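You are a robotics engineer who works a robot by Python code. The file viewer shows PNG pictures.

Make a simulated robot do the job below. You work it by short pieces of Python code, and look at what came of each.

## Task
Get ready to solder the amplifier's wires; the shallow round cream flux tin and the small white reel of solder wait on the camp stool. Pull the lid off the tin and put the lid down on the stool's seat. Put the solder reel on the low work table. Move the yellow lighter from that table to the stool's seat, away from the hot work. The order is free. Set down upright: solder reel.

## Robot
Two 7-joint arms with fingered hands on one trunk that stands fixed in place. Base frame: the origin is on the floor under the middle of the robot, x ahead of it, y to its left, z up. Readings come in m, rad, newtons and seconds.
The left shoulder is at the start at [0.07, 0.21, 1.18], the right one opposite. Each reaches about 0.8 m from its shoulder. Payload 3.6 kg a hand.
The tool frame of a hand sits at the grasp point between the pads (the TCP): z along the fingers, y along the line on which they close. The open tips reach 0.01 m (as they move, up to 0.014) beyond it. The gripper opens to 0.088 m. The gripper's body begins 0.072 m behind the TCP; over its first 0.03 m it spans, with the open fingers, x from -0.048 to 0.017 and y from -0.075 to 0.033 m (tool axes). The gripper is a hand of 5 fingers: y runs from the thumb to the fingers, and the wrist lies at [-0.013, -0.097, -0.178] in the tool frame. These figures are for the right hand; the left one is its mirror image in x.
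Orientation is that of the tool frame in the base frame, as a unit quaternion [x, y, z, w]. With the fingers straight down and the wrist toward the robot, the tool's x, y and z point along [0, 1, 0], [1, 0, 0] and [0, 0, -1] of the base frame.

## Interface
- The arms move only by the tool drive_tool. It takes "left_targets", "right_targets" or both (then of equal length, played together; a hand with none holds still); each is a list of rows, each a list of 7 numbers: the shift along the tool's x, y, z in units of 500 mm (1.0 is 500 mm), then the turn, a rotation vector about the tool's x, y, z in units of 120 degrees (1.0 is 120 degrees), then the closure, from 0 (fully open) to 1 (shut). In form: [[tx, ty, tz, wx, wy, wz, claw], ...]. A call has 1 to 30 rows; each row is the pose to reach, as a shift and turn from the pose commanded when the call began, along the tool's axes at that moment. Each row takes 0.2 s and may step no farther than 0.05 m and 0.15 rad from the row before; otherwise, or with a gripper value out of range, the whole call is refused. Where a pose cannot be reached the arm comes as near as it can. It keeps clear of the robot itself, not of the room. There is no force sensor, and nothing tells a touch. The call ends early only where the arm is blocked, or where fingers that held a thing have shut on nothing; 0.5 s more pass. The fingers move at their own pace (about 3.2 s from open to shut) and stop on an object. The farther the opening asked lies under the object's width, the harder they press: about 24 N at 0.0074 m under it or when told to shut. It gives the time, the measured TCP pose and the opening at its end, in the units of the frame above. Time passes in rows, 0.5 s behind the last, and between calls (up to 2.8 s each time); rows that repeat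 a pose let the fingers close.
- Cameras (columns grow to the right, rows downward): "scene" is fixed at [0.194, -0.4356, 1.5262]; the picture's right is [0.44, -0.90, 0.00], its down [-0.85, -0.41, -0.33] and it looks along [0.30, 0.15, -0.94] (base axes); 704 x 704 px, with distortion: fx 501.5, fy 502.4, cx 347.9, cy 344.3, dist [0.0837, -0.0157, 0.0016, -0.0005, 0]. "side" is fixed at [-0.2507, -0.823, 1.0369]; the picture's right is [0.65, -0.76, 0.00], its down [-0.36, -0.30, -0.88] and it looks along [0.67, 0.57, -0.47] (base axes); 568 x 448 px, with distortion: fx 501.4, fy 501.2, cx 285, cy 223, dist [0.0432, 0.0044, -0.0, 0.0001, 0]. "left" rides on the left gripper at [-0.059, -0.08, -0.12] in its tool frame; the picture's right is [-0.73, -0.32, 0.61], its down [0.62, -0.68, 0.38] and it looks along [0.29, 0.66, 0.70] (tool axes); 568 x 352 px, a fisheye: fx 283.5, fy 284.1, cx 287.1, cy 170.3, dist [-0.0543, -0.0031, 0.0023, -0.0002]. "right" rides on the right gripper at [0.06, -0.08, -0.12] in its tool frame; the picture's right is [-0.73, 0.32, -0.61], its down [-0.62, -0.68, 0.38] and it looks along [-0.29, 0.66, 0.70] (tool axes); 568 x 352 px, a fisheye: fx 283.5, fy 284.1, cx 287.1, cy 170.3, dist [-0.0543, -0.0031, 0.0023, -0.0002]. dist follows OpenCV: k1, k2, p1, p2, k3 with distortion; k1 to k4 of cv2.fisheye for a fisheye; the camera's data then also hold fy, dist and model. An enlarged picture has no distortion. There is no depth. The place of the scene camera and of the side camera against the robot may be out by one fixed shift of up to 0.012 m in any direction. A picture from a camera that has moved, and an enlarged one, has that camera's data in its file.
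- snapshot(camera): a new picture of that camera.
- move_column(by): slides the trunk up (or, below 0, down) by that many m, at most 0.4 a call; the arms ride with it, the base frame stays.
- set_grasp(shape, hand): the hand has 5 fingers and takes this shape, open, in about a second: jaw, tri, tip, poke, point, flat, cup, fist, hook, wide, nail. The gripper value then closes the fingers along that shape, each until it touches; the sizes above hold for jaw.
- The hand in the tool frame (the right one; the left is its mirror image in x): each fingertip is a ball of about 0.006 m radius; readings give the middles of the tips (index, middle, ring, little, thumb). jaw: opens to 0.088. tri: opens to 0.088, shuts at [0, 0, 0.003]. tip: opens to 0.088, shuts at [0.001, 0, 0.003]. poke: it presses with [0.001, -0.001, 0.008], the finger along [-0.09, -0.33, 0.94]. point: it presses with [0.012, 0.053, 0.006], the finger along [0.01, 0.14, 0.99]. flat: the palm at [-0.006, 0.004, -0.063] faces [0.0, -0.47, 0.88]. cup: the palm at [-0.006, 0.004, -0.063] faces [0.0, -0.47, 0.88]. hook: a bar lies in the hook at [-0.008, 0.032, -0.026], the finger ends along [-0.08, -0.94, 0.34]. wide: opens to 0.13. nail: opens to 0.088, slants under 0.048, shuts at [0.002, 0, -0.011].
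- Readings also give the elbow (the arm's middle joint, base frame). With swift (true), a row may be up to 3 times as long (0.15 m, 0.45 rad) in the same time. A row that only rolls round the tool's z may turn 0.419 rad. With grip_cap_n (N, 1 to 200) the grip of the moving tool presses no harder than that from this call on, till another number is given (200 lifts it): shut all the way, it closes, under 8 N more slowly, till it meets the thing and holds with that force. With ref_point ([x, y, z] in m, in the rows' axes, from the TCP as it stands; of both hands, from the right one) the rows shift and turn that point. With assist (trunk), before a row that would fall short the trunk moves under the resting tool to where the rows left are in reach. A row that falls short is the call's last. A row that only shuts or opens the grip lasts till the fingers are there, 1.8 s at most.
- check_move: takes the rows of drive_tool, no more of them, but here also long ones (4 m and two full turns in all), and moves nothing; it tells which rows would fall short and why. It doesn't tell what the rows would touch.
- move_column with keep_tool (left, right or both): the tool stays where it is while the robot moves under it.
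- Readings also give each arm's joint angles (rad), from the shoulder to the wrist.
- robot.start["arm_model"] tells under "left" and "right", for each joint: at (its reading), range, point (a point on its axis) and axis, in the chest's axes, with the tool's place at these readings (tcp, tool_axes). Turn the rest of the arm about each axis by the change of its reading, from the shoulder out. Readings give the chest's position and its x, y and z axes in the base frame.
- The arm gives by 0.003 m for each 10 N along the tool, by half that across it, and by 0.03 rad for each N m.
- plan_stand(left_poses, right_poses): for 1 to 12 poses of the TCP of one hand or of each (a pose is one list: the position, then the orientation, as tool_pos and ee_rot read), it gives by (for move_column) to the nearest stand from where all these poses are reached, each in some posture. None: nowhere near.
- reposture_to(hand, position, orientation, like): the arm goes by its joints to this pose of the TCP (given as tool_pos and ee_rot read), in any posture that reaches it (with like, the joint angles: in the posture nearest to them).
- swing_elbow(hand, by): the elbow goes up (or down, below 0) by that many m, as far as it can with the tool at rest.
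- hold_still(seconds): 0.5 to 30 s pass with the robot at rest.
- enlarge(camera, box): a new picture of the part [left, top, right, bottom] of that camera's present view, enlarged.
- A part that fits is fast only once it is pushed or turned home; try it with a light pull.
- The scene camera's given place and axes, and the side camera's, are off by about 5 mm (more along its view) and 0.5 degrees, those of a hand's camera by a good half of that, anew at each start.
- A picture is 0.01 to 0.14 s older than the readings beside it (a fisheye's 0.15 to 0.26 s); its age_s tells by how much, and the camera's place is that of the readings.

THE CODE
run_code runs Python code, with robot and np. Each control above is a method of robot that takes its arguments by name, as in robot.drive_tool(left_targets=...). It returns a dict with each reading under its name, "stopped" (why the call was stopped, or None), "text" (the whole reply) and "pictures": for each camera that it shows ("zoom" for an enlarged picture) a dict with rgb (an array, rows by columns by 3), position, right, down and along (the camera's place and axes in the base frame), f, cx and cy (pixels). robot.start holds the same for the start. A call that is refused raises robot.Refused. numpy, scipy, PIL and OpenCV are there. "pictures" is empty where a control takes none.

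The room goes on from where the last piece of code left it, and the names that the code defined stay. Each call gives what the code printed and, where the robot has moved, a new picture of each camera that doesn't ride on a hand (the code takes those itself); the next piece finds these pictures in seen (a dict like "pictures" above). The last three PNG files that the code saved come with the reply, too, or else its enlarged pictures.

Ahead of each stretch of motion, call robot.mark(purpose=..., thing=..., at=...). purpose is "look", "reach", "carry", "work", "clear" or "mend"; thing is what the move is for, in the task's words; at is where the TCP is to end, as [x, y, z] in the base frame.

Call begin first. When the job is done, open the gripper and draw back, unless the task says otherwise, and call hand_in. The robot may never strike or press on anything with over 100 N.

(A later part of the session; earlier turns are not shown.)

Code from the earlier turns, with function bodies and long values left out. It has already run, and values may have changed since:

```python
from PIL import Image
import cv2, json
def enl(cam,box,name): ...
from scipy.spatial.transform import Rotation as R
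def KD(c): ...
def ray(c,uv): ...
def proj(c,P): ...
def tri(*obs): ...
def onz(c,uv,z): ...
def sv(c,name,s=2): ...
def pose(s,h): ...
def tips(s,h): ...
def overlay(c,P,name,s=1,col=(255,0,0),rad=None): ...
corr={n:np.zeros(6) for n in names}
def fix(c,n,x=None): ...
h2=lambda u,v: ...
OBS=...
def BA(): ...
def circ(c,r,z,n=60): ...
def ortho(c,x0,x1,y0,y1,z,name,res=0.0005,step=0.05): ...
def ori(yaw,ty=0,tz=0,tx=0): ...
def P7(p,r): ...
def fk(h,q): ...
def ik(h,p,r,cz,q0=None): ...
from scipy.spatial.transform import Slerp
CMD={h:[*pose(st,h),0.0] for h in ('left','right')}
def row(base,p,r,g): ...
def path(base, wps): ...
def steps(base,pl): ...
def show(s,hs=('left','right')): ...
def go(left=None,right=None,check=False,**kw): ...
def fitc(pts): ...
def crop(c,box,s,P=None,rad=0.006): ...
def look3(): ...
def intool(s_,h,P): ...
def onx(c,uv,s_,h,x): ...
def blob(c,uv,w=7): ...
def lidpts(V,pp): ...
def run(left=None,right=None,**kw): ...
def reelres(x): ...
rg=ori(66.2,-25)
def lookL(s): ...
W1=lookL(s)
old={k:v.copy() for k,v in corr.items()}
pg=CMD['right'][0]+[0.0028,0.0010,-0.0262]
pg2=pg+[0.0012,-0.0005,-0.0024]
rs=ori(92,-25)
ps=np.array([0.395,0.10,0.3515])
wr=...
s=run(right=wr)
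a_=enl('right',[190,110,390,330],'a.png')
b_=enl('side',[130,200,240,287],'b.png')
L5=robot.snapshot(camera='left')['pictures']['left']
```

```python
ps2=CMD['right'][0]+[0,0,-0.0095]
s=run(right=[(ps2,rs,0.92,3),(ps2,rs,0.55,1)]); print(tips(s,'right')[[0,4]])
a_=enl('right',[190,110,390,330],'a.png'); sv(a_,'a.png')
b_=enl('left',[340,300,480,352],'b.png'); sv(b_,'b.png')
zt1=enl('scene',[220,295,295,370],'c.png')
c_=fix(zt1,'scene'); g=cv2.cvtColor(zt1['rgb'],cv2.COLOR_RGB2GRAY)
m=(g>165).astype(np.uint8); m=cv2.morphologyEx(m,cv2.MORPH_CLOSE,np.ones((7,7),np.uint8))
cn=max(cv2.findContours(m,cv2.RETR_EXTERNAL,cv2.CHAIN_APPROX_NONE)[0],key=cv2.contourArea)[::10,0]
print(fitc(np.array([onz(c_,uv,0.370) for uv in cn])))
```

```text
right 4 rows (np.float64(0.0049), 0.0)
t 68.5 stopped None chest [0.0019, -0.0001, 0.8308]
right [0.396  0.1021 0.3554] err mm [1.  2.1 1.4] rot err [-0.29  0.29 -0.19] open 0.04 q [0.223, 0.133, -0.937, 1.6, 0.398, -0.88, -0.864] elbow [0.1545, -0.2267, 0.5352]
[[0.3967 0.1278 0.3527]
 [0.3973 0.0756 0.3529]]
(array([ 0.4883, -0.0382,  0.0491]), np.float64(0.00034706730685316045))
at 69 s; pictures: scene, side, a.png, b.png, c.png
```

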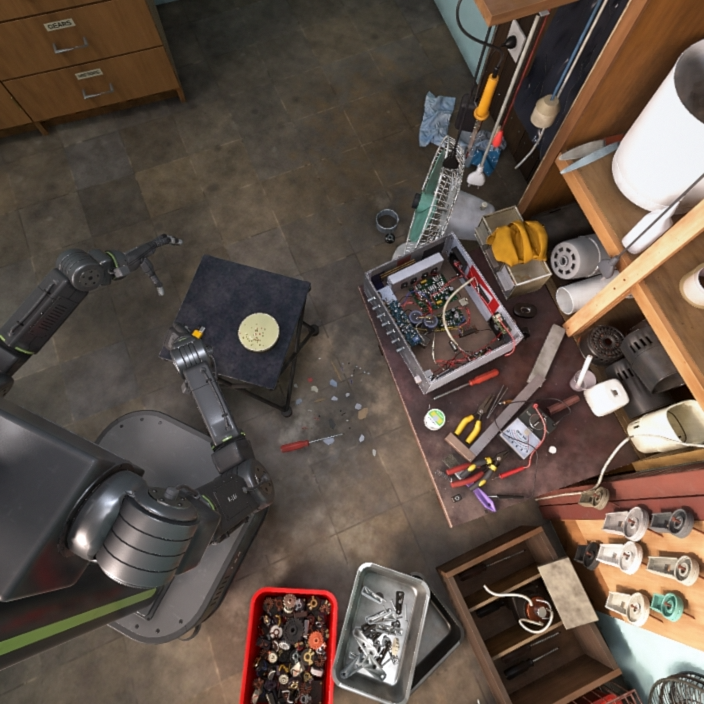

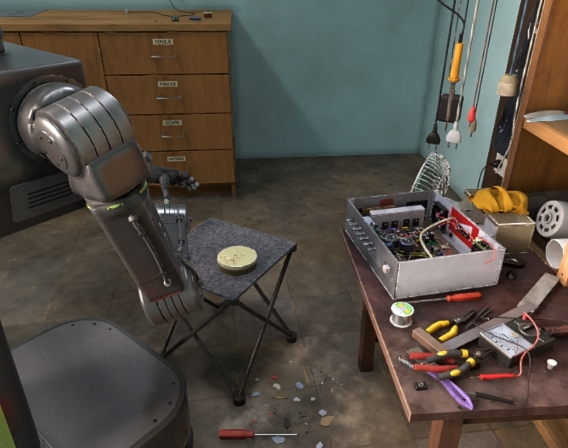

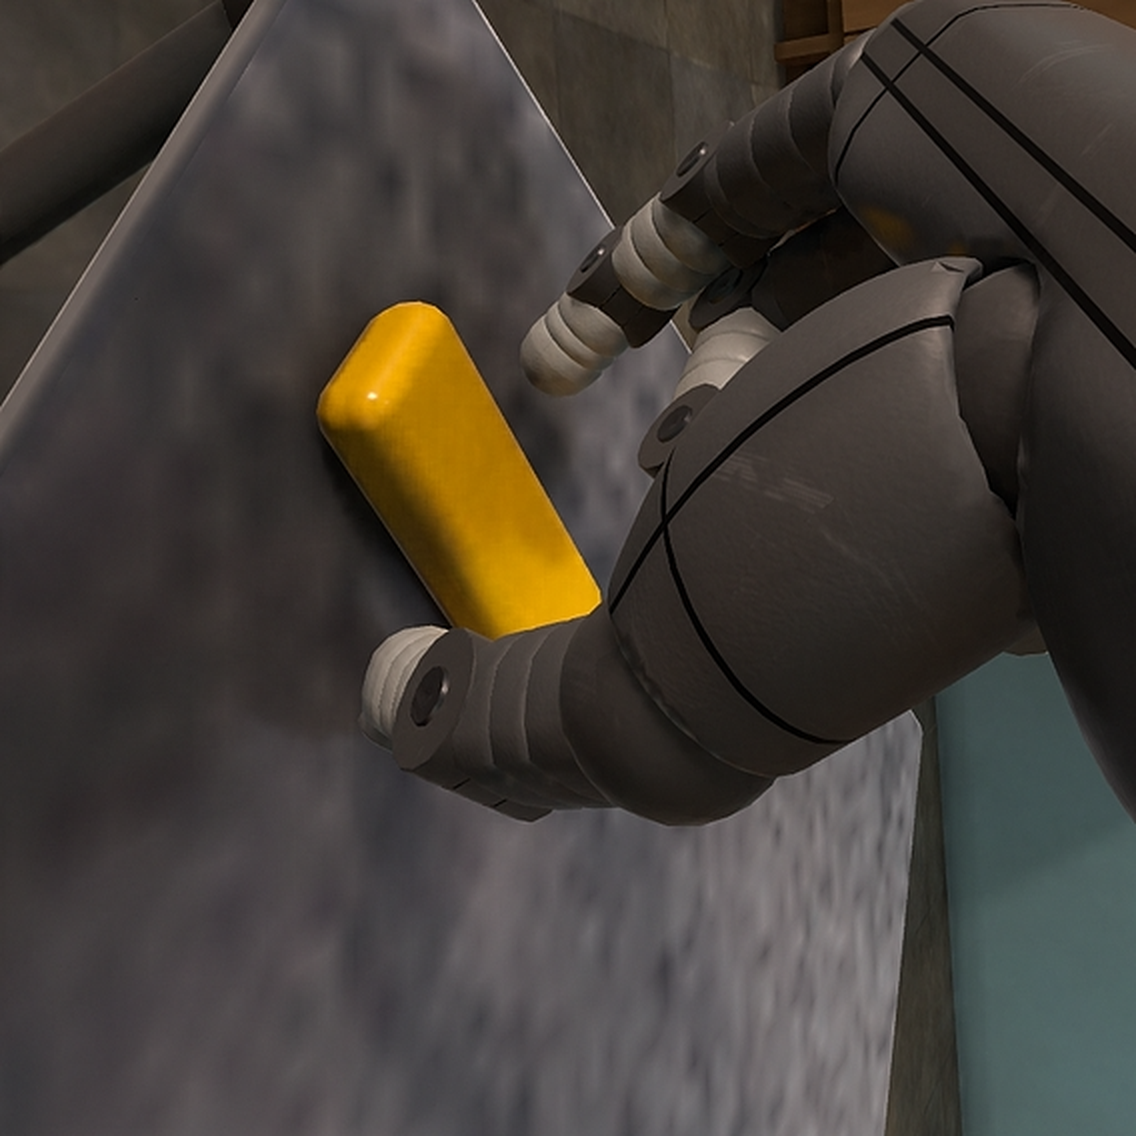

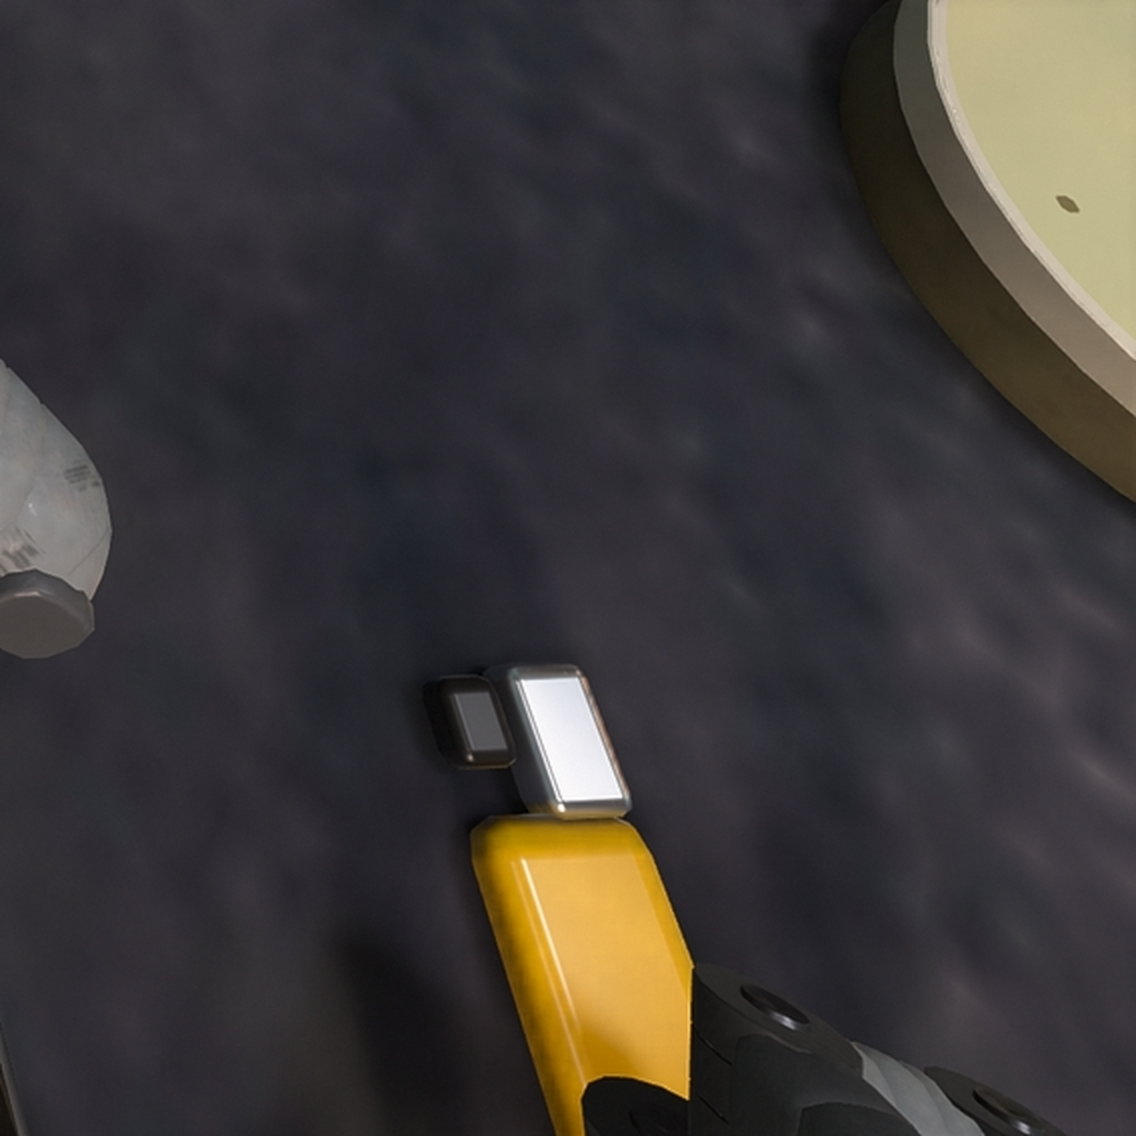

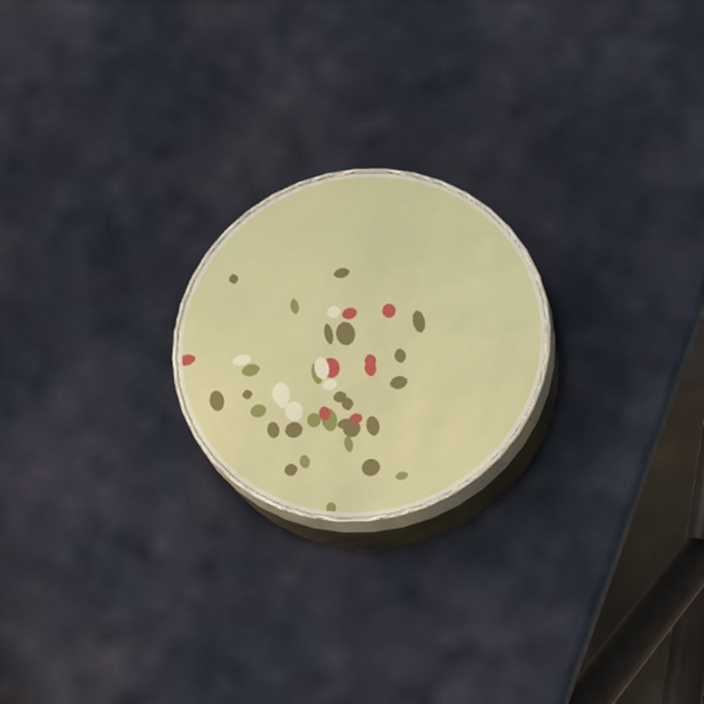

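```python
C=np.array([0.4883,-0.038,0.0]); GAM=18.; TH=48.
def hd(a): return np.array([np.cos(np.radians(a)),np.sin(np.radians(a)),0])
Z=np.array([0,0,1.])
ANG={'right':(GAM-90+43,GAM-90-43),'left':(GAM+90-43,GAM+90+43)}   # index, thumb
def from_tips(h,I,Tb,th=TH):
    y=(I-Tb); D=np.linalg.norm(y); y=y/D
    f=np.cross(Z,y)*(1 if h=='right' else -1); f/=np.linalg.norm(f)
    up=Z-y*(Z@y); up/=np.linalg.norm(up)
    z=np.cos(np.radians(th))*f-np.sin(np.radians(th))*up
    r=R.from_matrix(np.array([np.cross(y,z),y,z]).T)
    return (I+Tb)/2-0.0028*z,r,1-(D-0.0115)/0.0885
def cross_pose(h,rl_,zl_,rb_,zb_,c=None,off=0):
    c=C if c is None else c
    ai,at=ANG[h]
    if h=='right': I=c+rl_*hd(ai)+zl_*Z; Tb=c+rb_*hd(at)+zb_*Z
    else: I=c+rb_*hd(ai)+zb_*Z; Tb=c+rl_*hd(at)+zl_*Z
    p,r,g=from_tips(h,I,Tb); return p+off*hd(GAM+90)*(-1 if h=='right' else 1),r,g
pre={h:cross_pose(h,0.0547,0.3665,0.053,0.3545,off=0.009) for h in ANG}
for h in pre: print(h,pre[h][0],pre[h][2],'wrist',pre[h][0]+pre[h][1].apply([0.013*(1 if h=='left' else -1),-0.097,-0.178]),'cam',pre[h][0]+pre[h][1].apply([0.06*(-1 if h=='left' else 1),-0.08,-0.12]))
pr,rr_,gr_=pre['right']; pl_,rl_,gl_=pre['left']
sl=Slerp([0,1],R.concatenate([CMD['right'][1],rr_]))
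U=hd(GAM+90)
wr=[(ps2+[0,-0.002,0.04],sl(0.04),0.5,3),(np.array([0.47,-0.04,0.425]),sl(0.7),0.33,9),(pr-0.008*U+0.03*Z,rr_,gr_,5),(pr,rr_,gr_,4)]
wl=[(CMD['left'][0],CMD['left'][1],0.0,3),(np.array([0.505,0.15,0.44]),Slerp([0,1],R.concatenate([CMD['left'][1],rl_]))(0.5),0.18,9),(pl_+0.025*U+0.03*Z,rl_,gl_,5),(pl_,rl_,gl_,4)]
go(left=wl,right=wr,check=True)
DST=C+0.112*hd(GAM)+0.045*U; print(DST)
def later(h): return [(*cross_pose(h,0.052,0.385,0.052,0.353),2),(*cross_pose(h,0.052,0.385,0.052,0.385),2),(*cross_pose(h,0.052,0.385,0.052,0.385,c=DST),2),(*cross_pose(h,0.052,0.351,0.052,0.351,c=DST),2)]
go(left=wl+later('left'),right=wr+later('right'),check=True)
```

```text
right [ 0.504  -0.0857  0.3626] 0.28886559434892667 wrist [ 0.4312 -0.2427  0.4689] cam [ 0.4191 -0.1491  0.4773]
left [0.4726 0.0097 0.3626] 0.2888655943489261 wrist [0.3624 0.1106 0.5002] cam [0.4066 0.0268 0.5031]
left 21 rows (np.float64(0.0343), 0.018)
right 21 rows (np.float64(0.0232), 0.119)
every row is in reach
left fingertips at the last pose, as now bent (base frame): [[0.535, 0.031, 0.362], [0.532, 0.04, 0.351], [0.527, 0.053, 0.344], [0.517, 0.073, 0.349], [0.408, -0.003, 0.381]]
right fingertips at the last pose, as now bent (base frame): [[0.529, -0.076, 0.366], [0.507, -0.118, 0.388], [0.51, -0.133, 0.383], [0.512, -0.143, 0.38], [0.48, -0.091, 0.358]]
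[0.5809 0.0394 0.    ]
left 29 rows (np.float64(0.0604), 0.212)
right 29 rows (np.float64(0.0605), 0.212)
every row is in reach
left fingertips at the last pose, as now bent (base frame): [[0.63, 0.1, 0.364], [0.629, 0.109, 0.353], [0.624, 0.122, 0.346], [0.614, 0.142, 0.35], [0.503, 0.063, 0.361]]
right fingertips at the last pose, as now bent (base frame): [[0.618, 0.012, 0.352], [0.601, -0.029, 0.379], [0.603, -0.045, 0.375], [0.605, -0.055, 0.372], [0.569, -0.005, 0.353]]
at 69 s; pictures: scene, side
```

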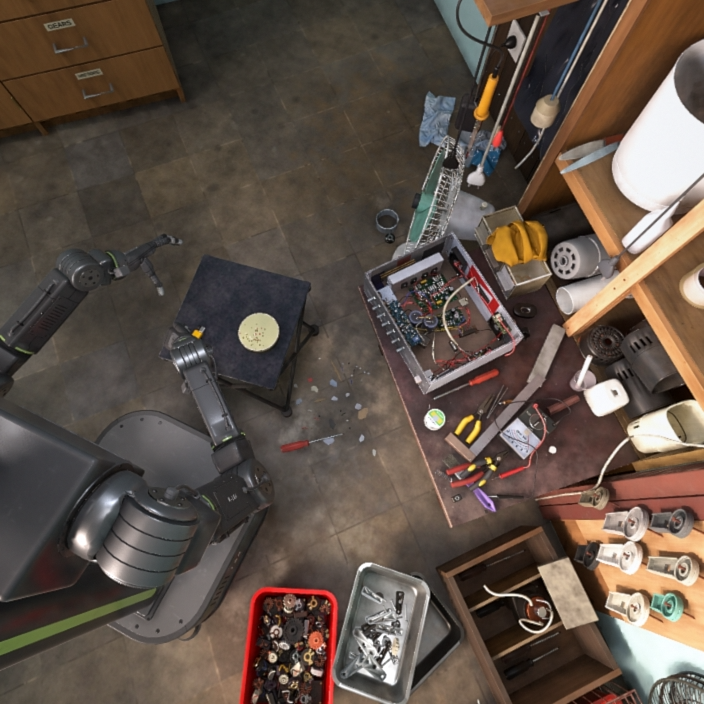

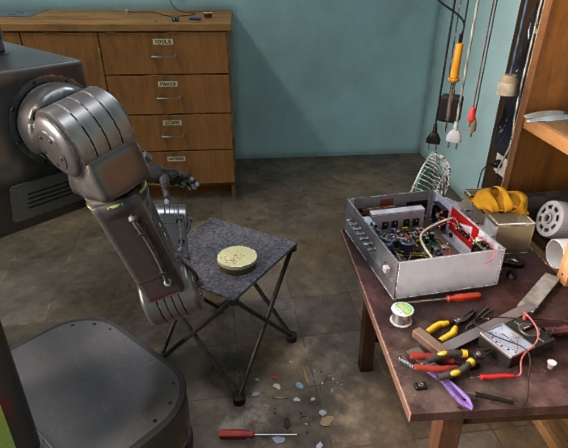

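```python
robot.mark(purpose='reach',thing='flux tin and its lid',at=[float(v) for v in pr])
s=robot.set_grasp(shape='tip',hand='left'); CMD['left'][2]=0.0
s=run(left=wl,right=wr,grip_cap_n=24)
def rep(s,c=None):
    c=C if c is None else c
    for h in ('right','left'):
        t=tips(s,h)
        for nm,i in (('index',0),('thumb',4)):
            d=t[i]-c; print(' ',h,nm,'r %.4f ang %.1f z %.4f'%(np.hypot(d[0],d[1]),np.degrees(np.arctan2(d[1],d[0])),d[2]),s[h+'_fingertips'][i])
def lookT(s,ov=True):
    P=np.r_[tips(s,'right')[[0,4]],tips(s,'left')[[0,4]]] if ov else None
    a_=enl('left',[225,110,425,330],'a.png'); b_=enl('right',[150,110,350,330],'a.png')
    c_=enl('side',[200,222,285,289],'a.png'); d_=enl('scene',[220,292,298,370],'a.png')
    Image.fromarray(np.hstack([crop(fix(a_,'left'),(0,0,568,568),2,P),crop(fix(b_,'right'),(0,0,568,568),2,P)])).resize((1800,900),Image.LANCZOS).save('a.png')
    Image.fromarray(crop(fix(c_,'side'),(0,0,568,447),2,P)).save('b.png'); Image.fromarray(crop(fix(d_,'scene'),(0,0,704,704),1,P)).save('c.png')
    return a_,b_,c_,d_
rep(s); X1=lookT(s); s18=s
```

```text
left 21 rows (np.float64(0.0343), 0.018)
right 21 rows (np.float64(0.0232), 0.119)
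t 74.7 stopped None chest [0.0007, 0.0001, 0.8306]
left [0.4729 0.0073 0.3618] err mm [ 0.3 -2.4 -0.8] rot err [ 0.08  0.21 -0.21] open 0.0668 q [0.072, 0.229, -0.588, 1.634, 0.164, -0.75, 1.218] elbow [0.1158, 0.2643, 0.5305]
right [ 0.5045 -0.0853  0.3623] err mm [ 0.5  0.4 -0.3] rot err [-0.07  0.11  0.09] open 0.0604 q [0.19, 0.305, -0.325, 1.304, 1.353, -0.77, -0.405] elbow [0.1521, -0.2912, 0.5443]
  right index r 0.0614 ang -35.2 z 0.3661 [-0.0003, 0.0361, 0.0024]
  right thumb r 0.0598 ang -109.3 z 0.3540 [-0.0002, -0.0379, 0.0029]
  left index r 0.0574 ang 69.8 z 0.3526 [0.0006, 0.0372, 0.0037]
  left thumb r 0.0606 ang 147.4 z 0.3656 [0.0003, -0.0379, 0.0031]
at 75 s; pictures: scene, side, a.png, b.png, c.png
```

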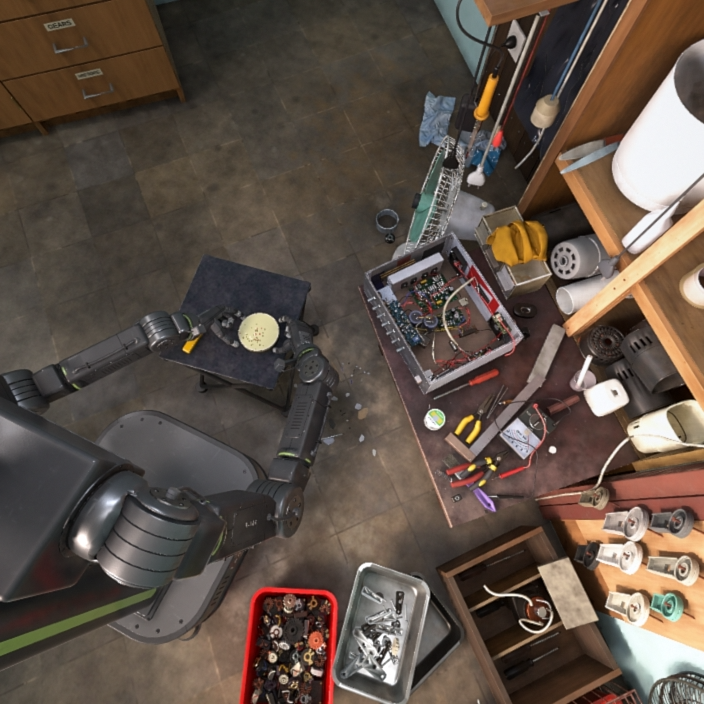

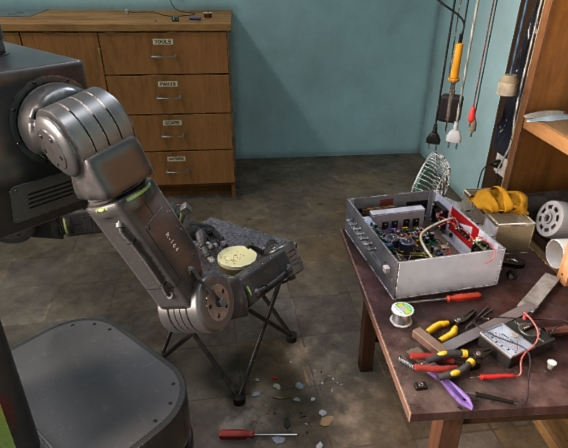

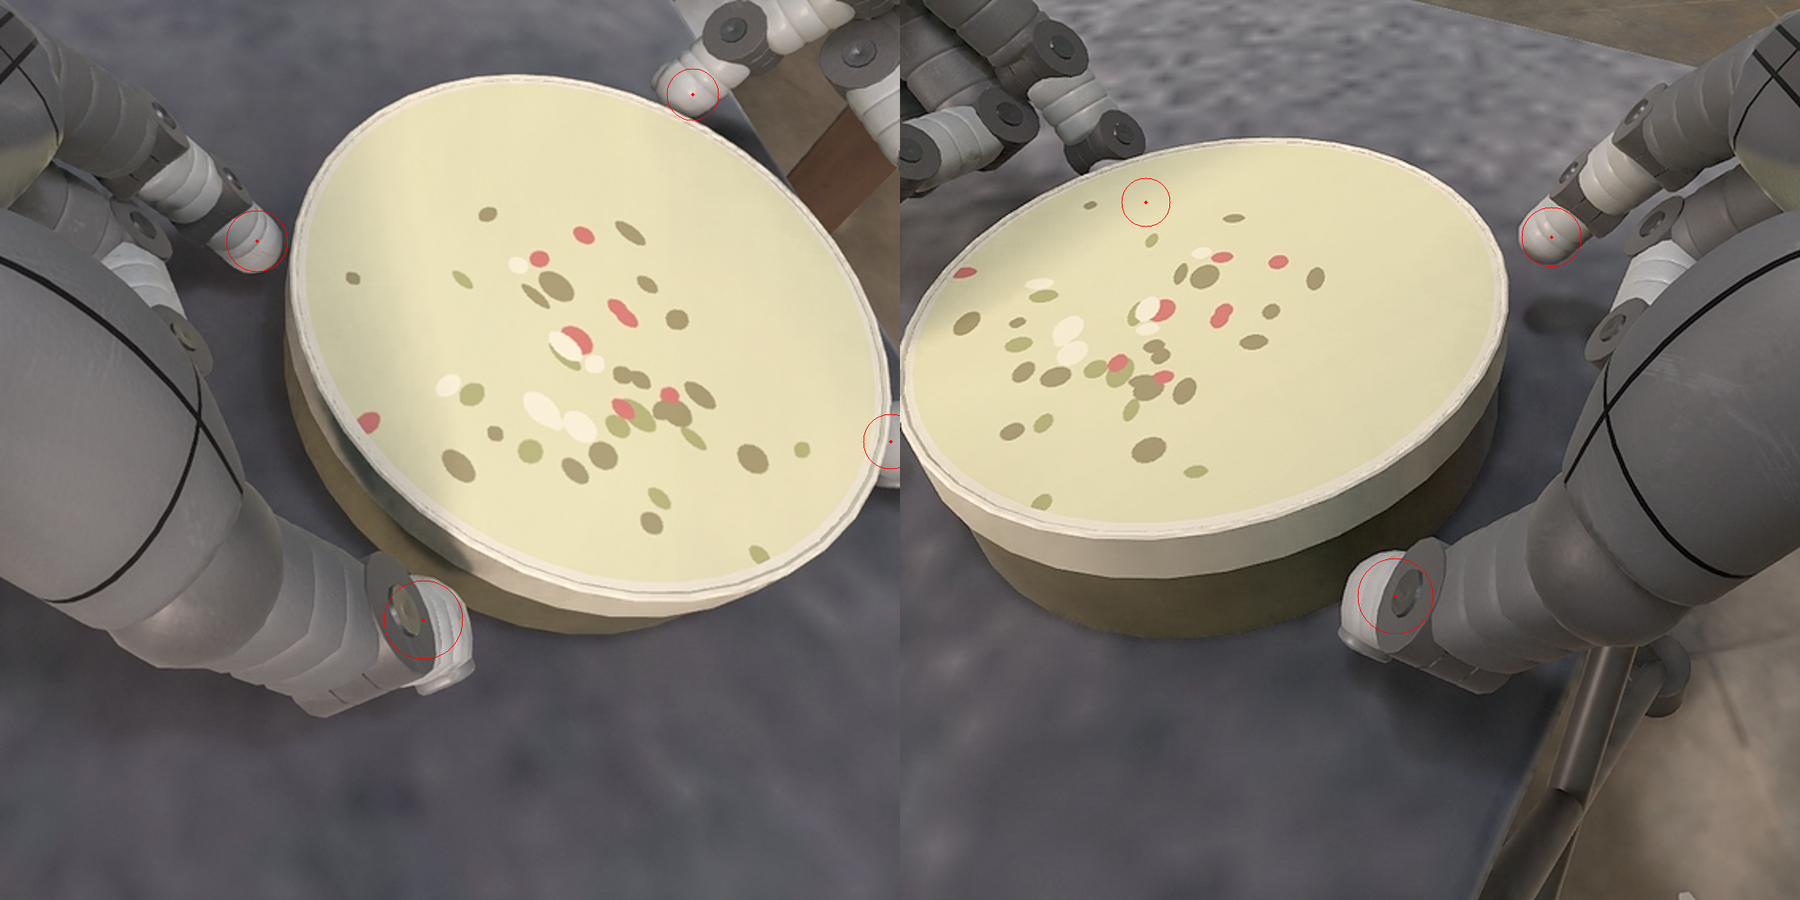

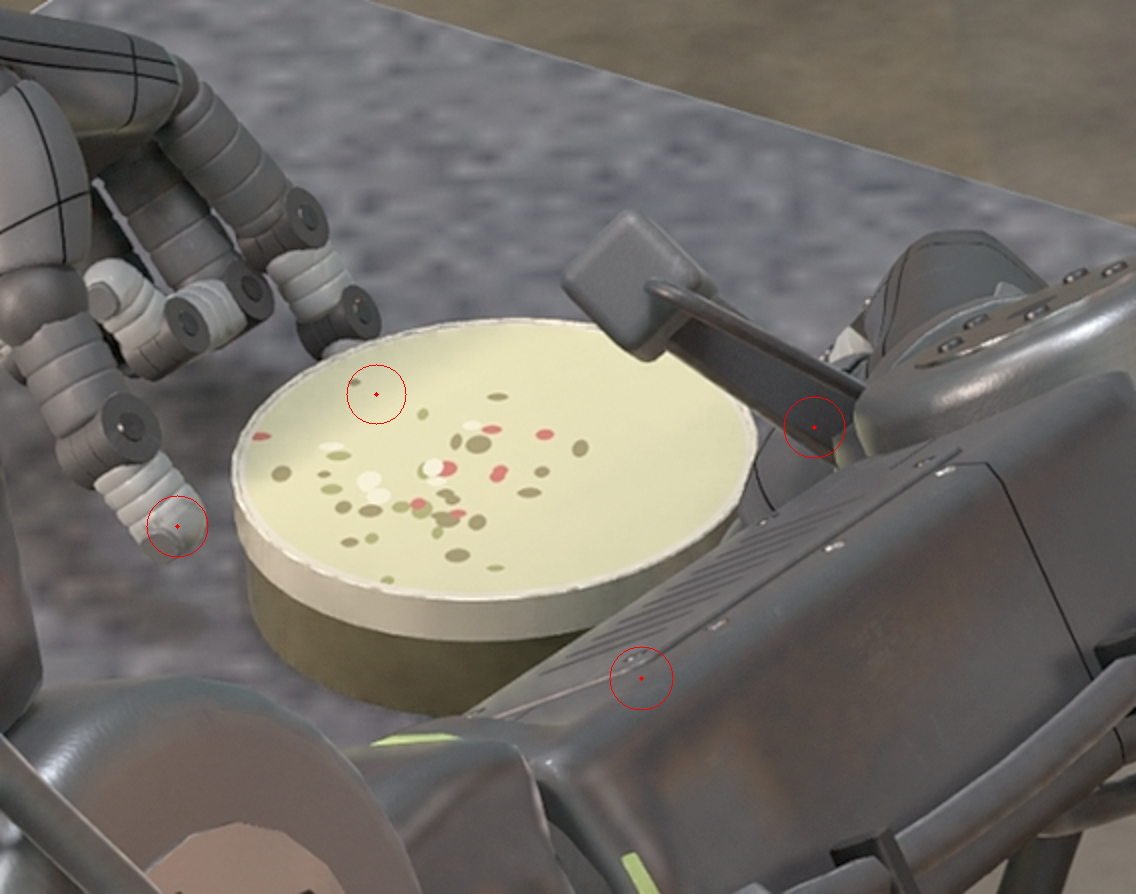

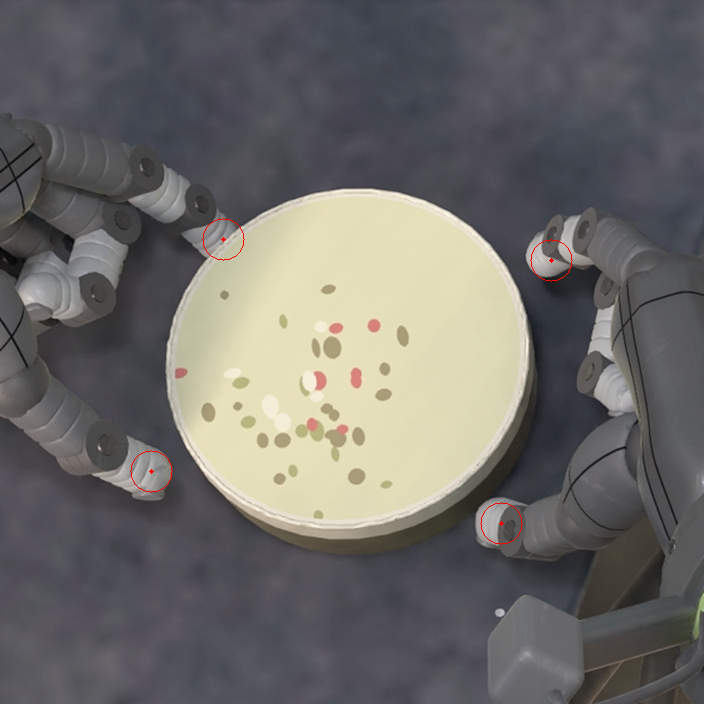

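```python
Vv=hd(GAM); D0=0.0745; G0=CMD['right'][2]
BIAS={'right':np.array([0,0,0.0]),'left':np.array([-0.0003,0.001,0.0004])}
def xp(h,ul,zl,ub,zb,c=None,dv=0):
    c=C if c is None else c
    w=np.sqrt(D0**2-(zl-zb)**2-(ul-ub)**2)/2; sg=1 if h=='right' else -1
    Ld=c+sg*((w+dv)*Vv-ul*U)+zl*Z+BIAS[h]; Bd=c+sg*((-w+dv)*Vv-ub*U)+zb*Z+BIAS[h]
    p,r,g=from_tips(h,Ld,Bd) if h=='right' else from_tips(h,Bd,Ld)
    return p,r,G0
def both(seq,**kw): return run(**{h:[(*xp(h,*a[:4],**(a[5] if len(a)>5 else {})),a[4]) for a in seq] for h in ('left','right')},**kw)
robot.mark(purpose='reach',thing='flux tin and its lid',at=[float(v) for v in xp('right',0.0355,0.3675,0.036,0.3535)[0]])
s=both([(0.040,0.366,0.0392,0.354,3),(0.0355,0.3675,0.036,0.3535,3)])
rep(s); X2=lookT(s); s19=s
```

```text
left 6 rows (np.float64(0.0031), 0.011)
right 6 rows (np.float64(0.0036), 0.011)
t 76.5 stopped None chest [0.0008, 0.0001, 0.8302]
left [ 0.4761 -0.0007  0.3618] err mm [-0.6  0.4 -1.1] rot err [ 0.09 -0.01 -0.21] open 0.059 q [0.11, 0.23, -0.634, 1.616, 0.14, -0.773, 1.307] elbow [0.1278, 0.2654, 0.5317]
right [ 0.4998 -0.0754  0.3634] err mm [ 0.2 -1.5  0.9] rot err [ 0.09  0.07 -0.26] open 0.0681 q [0.18, 0.291, -0.328, 1.311, 1.368, -0.763, -0.443] elbow [0.1513, -0.2887, 0.5426]
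  right index r 0.0540 ang -26.6 z 0.3673 [-0.0015, 0.0391, 0.0033]
  right thumb r 0.0542 ang -117.0 z 0.3539 [-0.0009, -0.0388, 0.0023]
  left index r 0.0524 ang 63.2 z 0.3528 [-0.0004, 0.038, 0.0029]
  left thumb r 0.0553 ang 152.6 z 0.3670 [0.0016, -0.039, 0.0014]
at 76 s; pictures: scene, side, a.png, b.png, c.png
```

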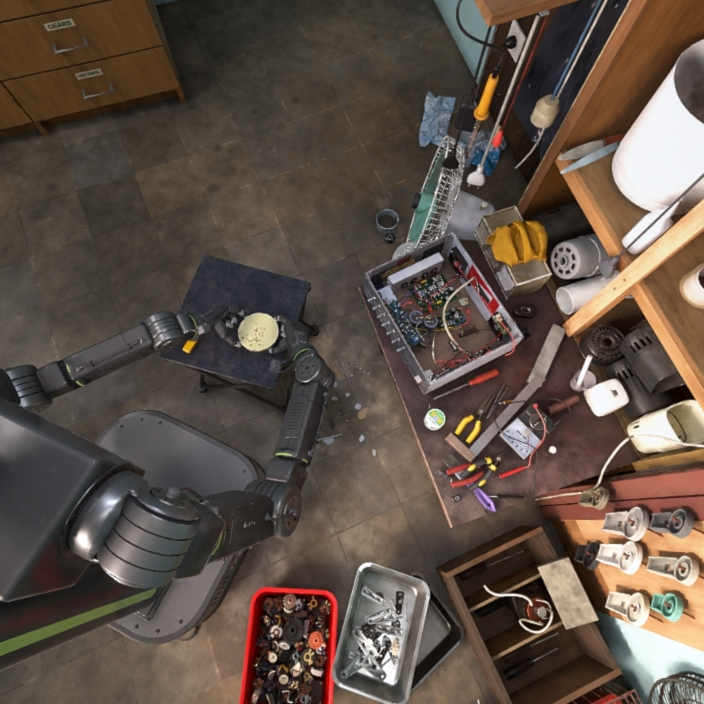

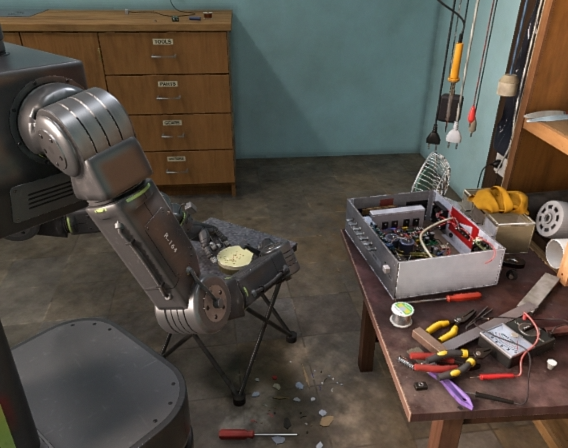

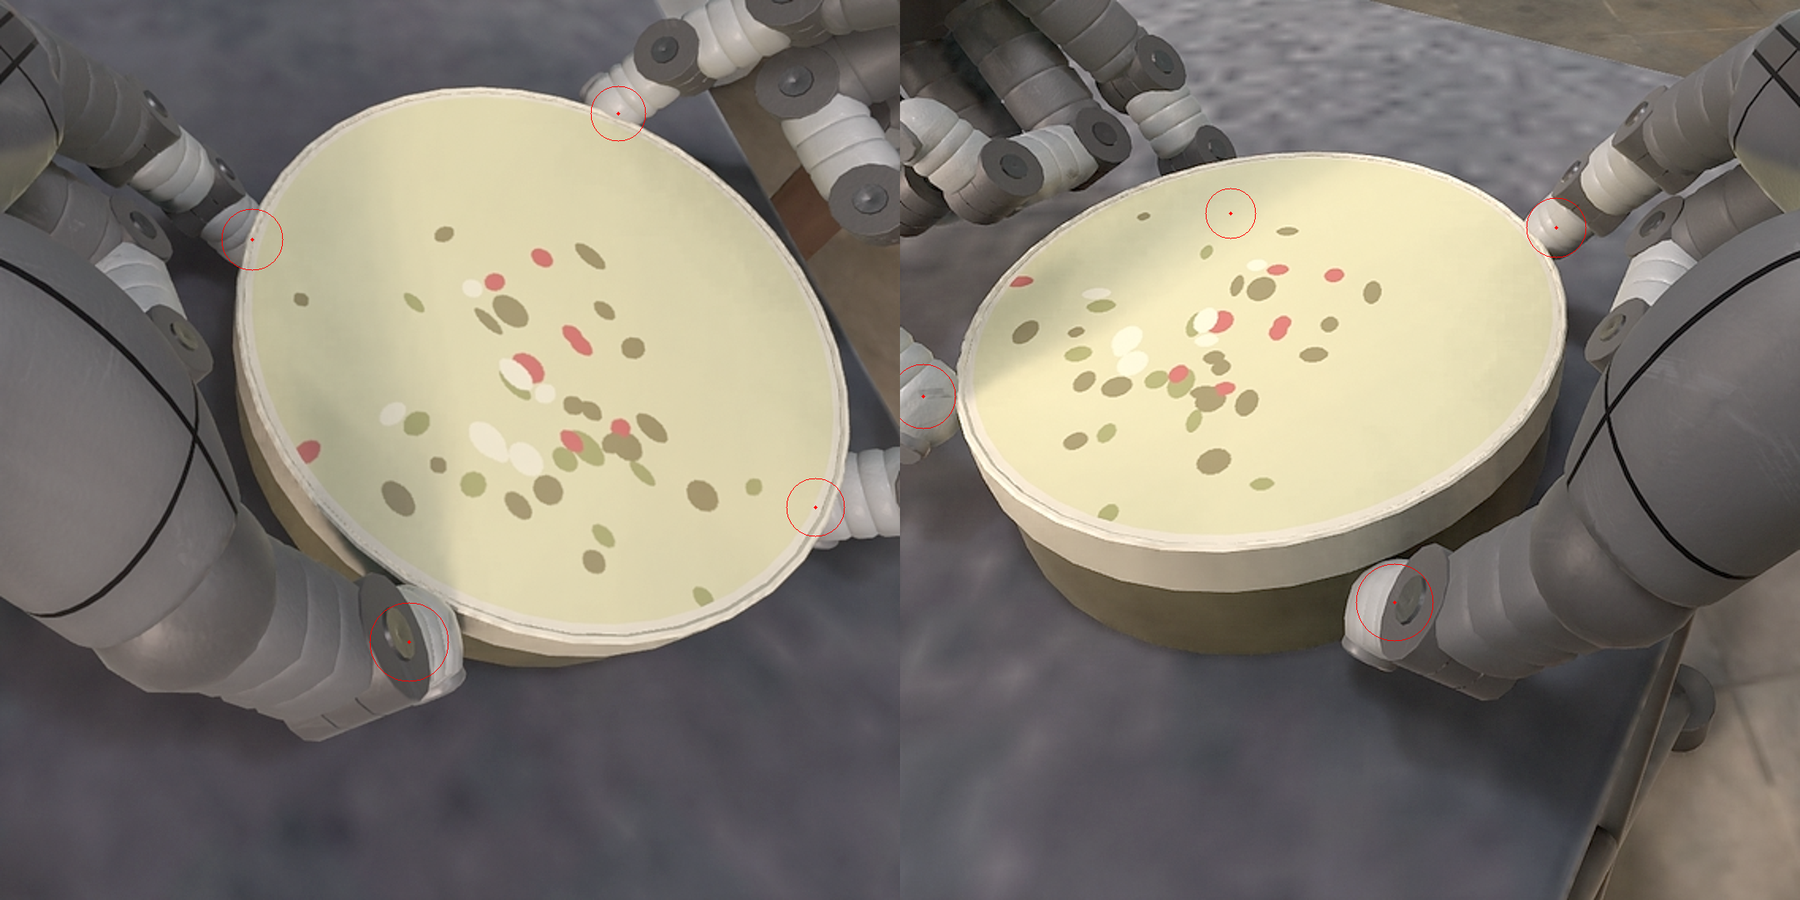

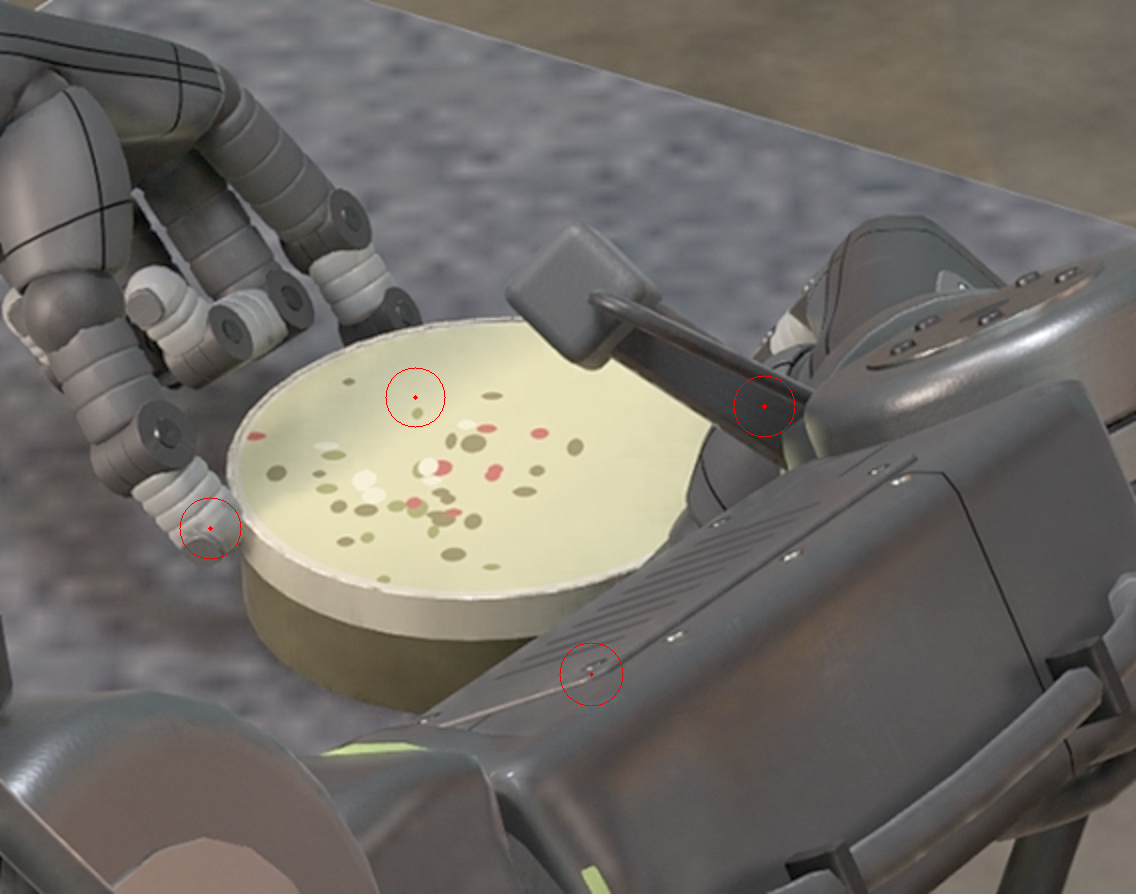

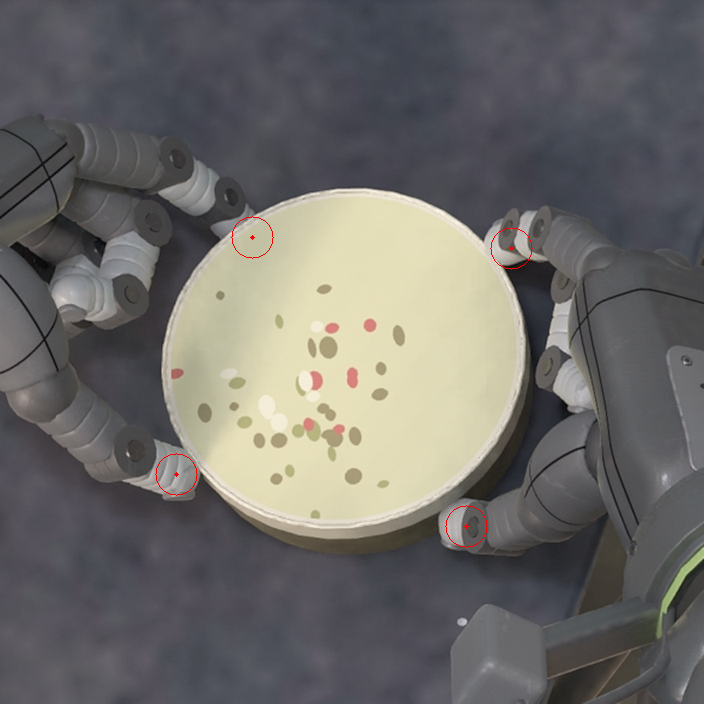

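```python
robot.mark(purpose='work',thing='lid of the flux tin',at=[float(v) for v in xp('right',0.032,0.374,0.033,0.3525)[0]])
s=both([(0.033,0.3678,0.033,0.353,2),(0.032,0.374,0.033,0.3525,4)])
rep(s); X3=lookT(s); s20=s
```

```text
left 6 rows (np.float64(0.0018), 0.023)
right 6 rows (np.float64(0.0018), 0.023)
t 78.3 stopped None chest [0.0006, 0.0002, 0.8303]
left [ 0.4786 -0.004   0.3658] err mm [0.7 0.1 0.2] rot err [-0.05 -0.04  0.17] open 0.0482 q [0.15, 0.225, -0.627, 1.604, 0.244, -0.855, 1.307] elbow [0.1399, 0.2595, 0.5353]
right [ 0.4985 -0.0749  0.367 ] err mm [ 0.1 -4.   1.8] rot err [-0.33 -0.14  0.17] open 0.0605 q [0.145, 0.269, -0.288, 1.311, 1.473, -0.745, -0.634] elbow [0.1419, -0.2872, 0.5383]
  right index r 0.0467 ang -29.1 z 0.3743 [0.0007, 0.0342, 0.0043]
  right thumb r 0.0546 ang -119.1 z 0.3544 [0.0007, -0.0403, 0.0019]
  left index r 0.0471 ang 65.4 z 0.3533 [0.0012, 0.0329, 0.0031]
  left thumb r 0.0437 ang 146.9 z 0.3712 [0.0015, -0.0291, 0.0029]
at 79 s; pictures: scene, side, a.png, b.png, c.png
```

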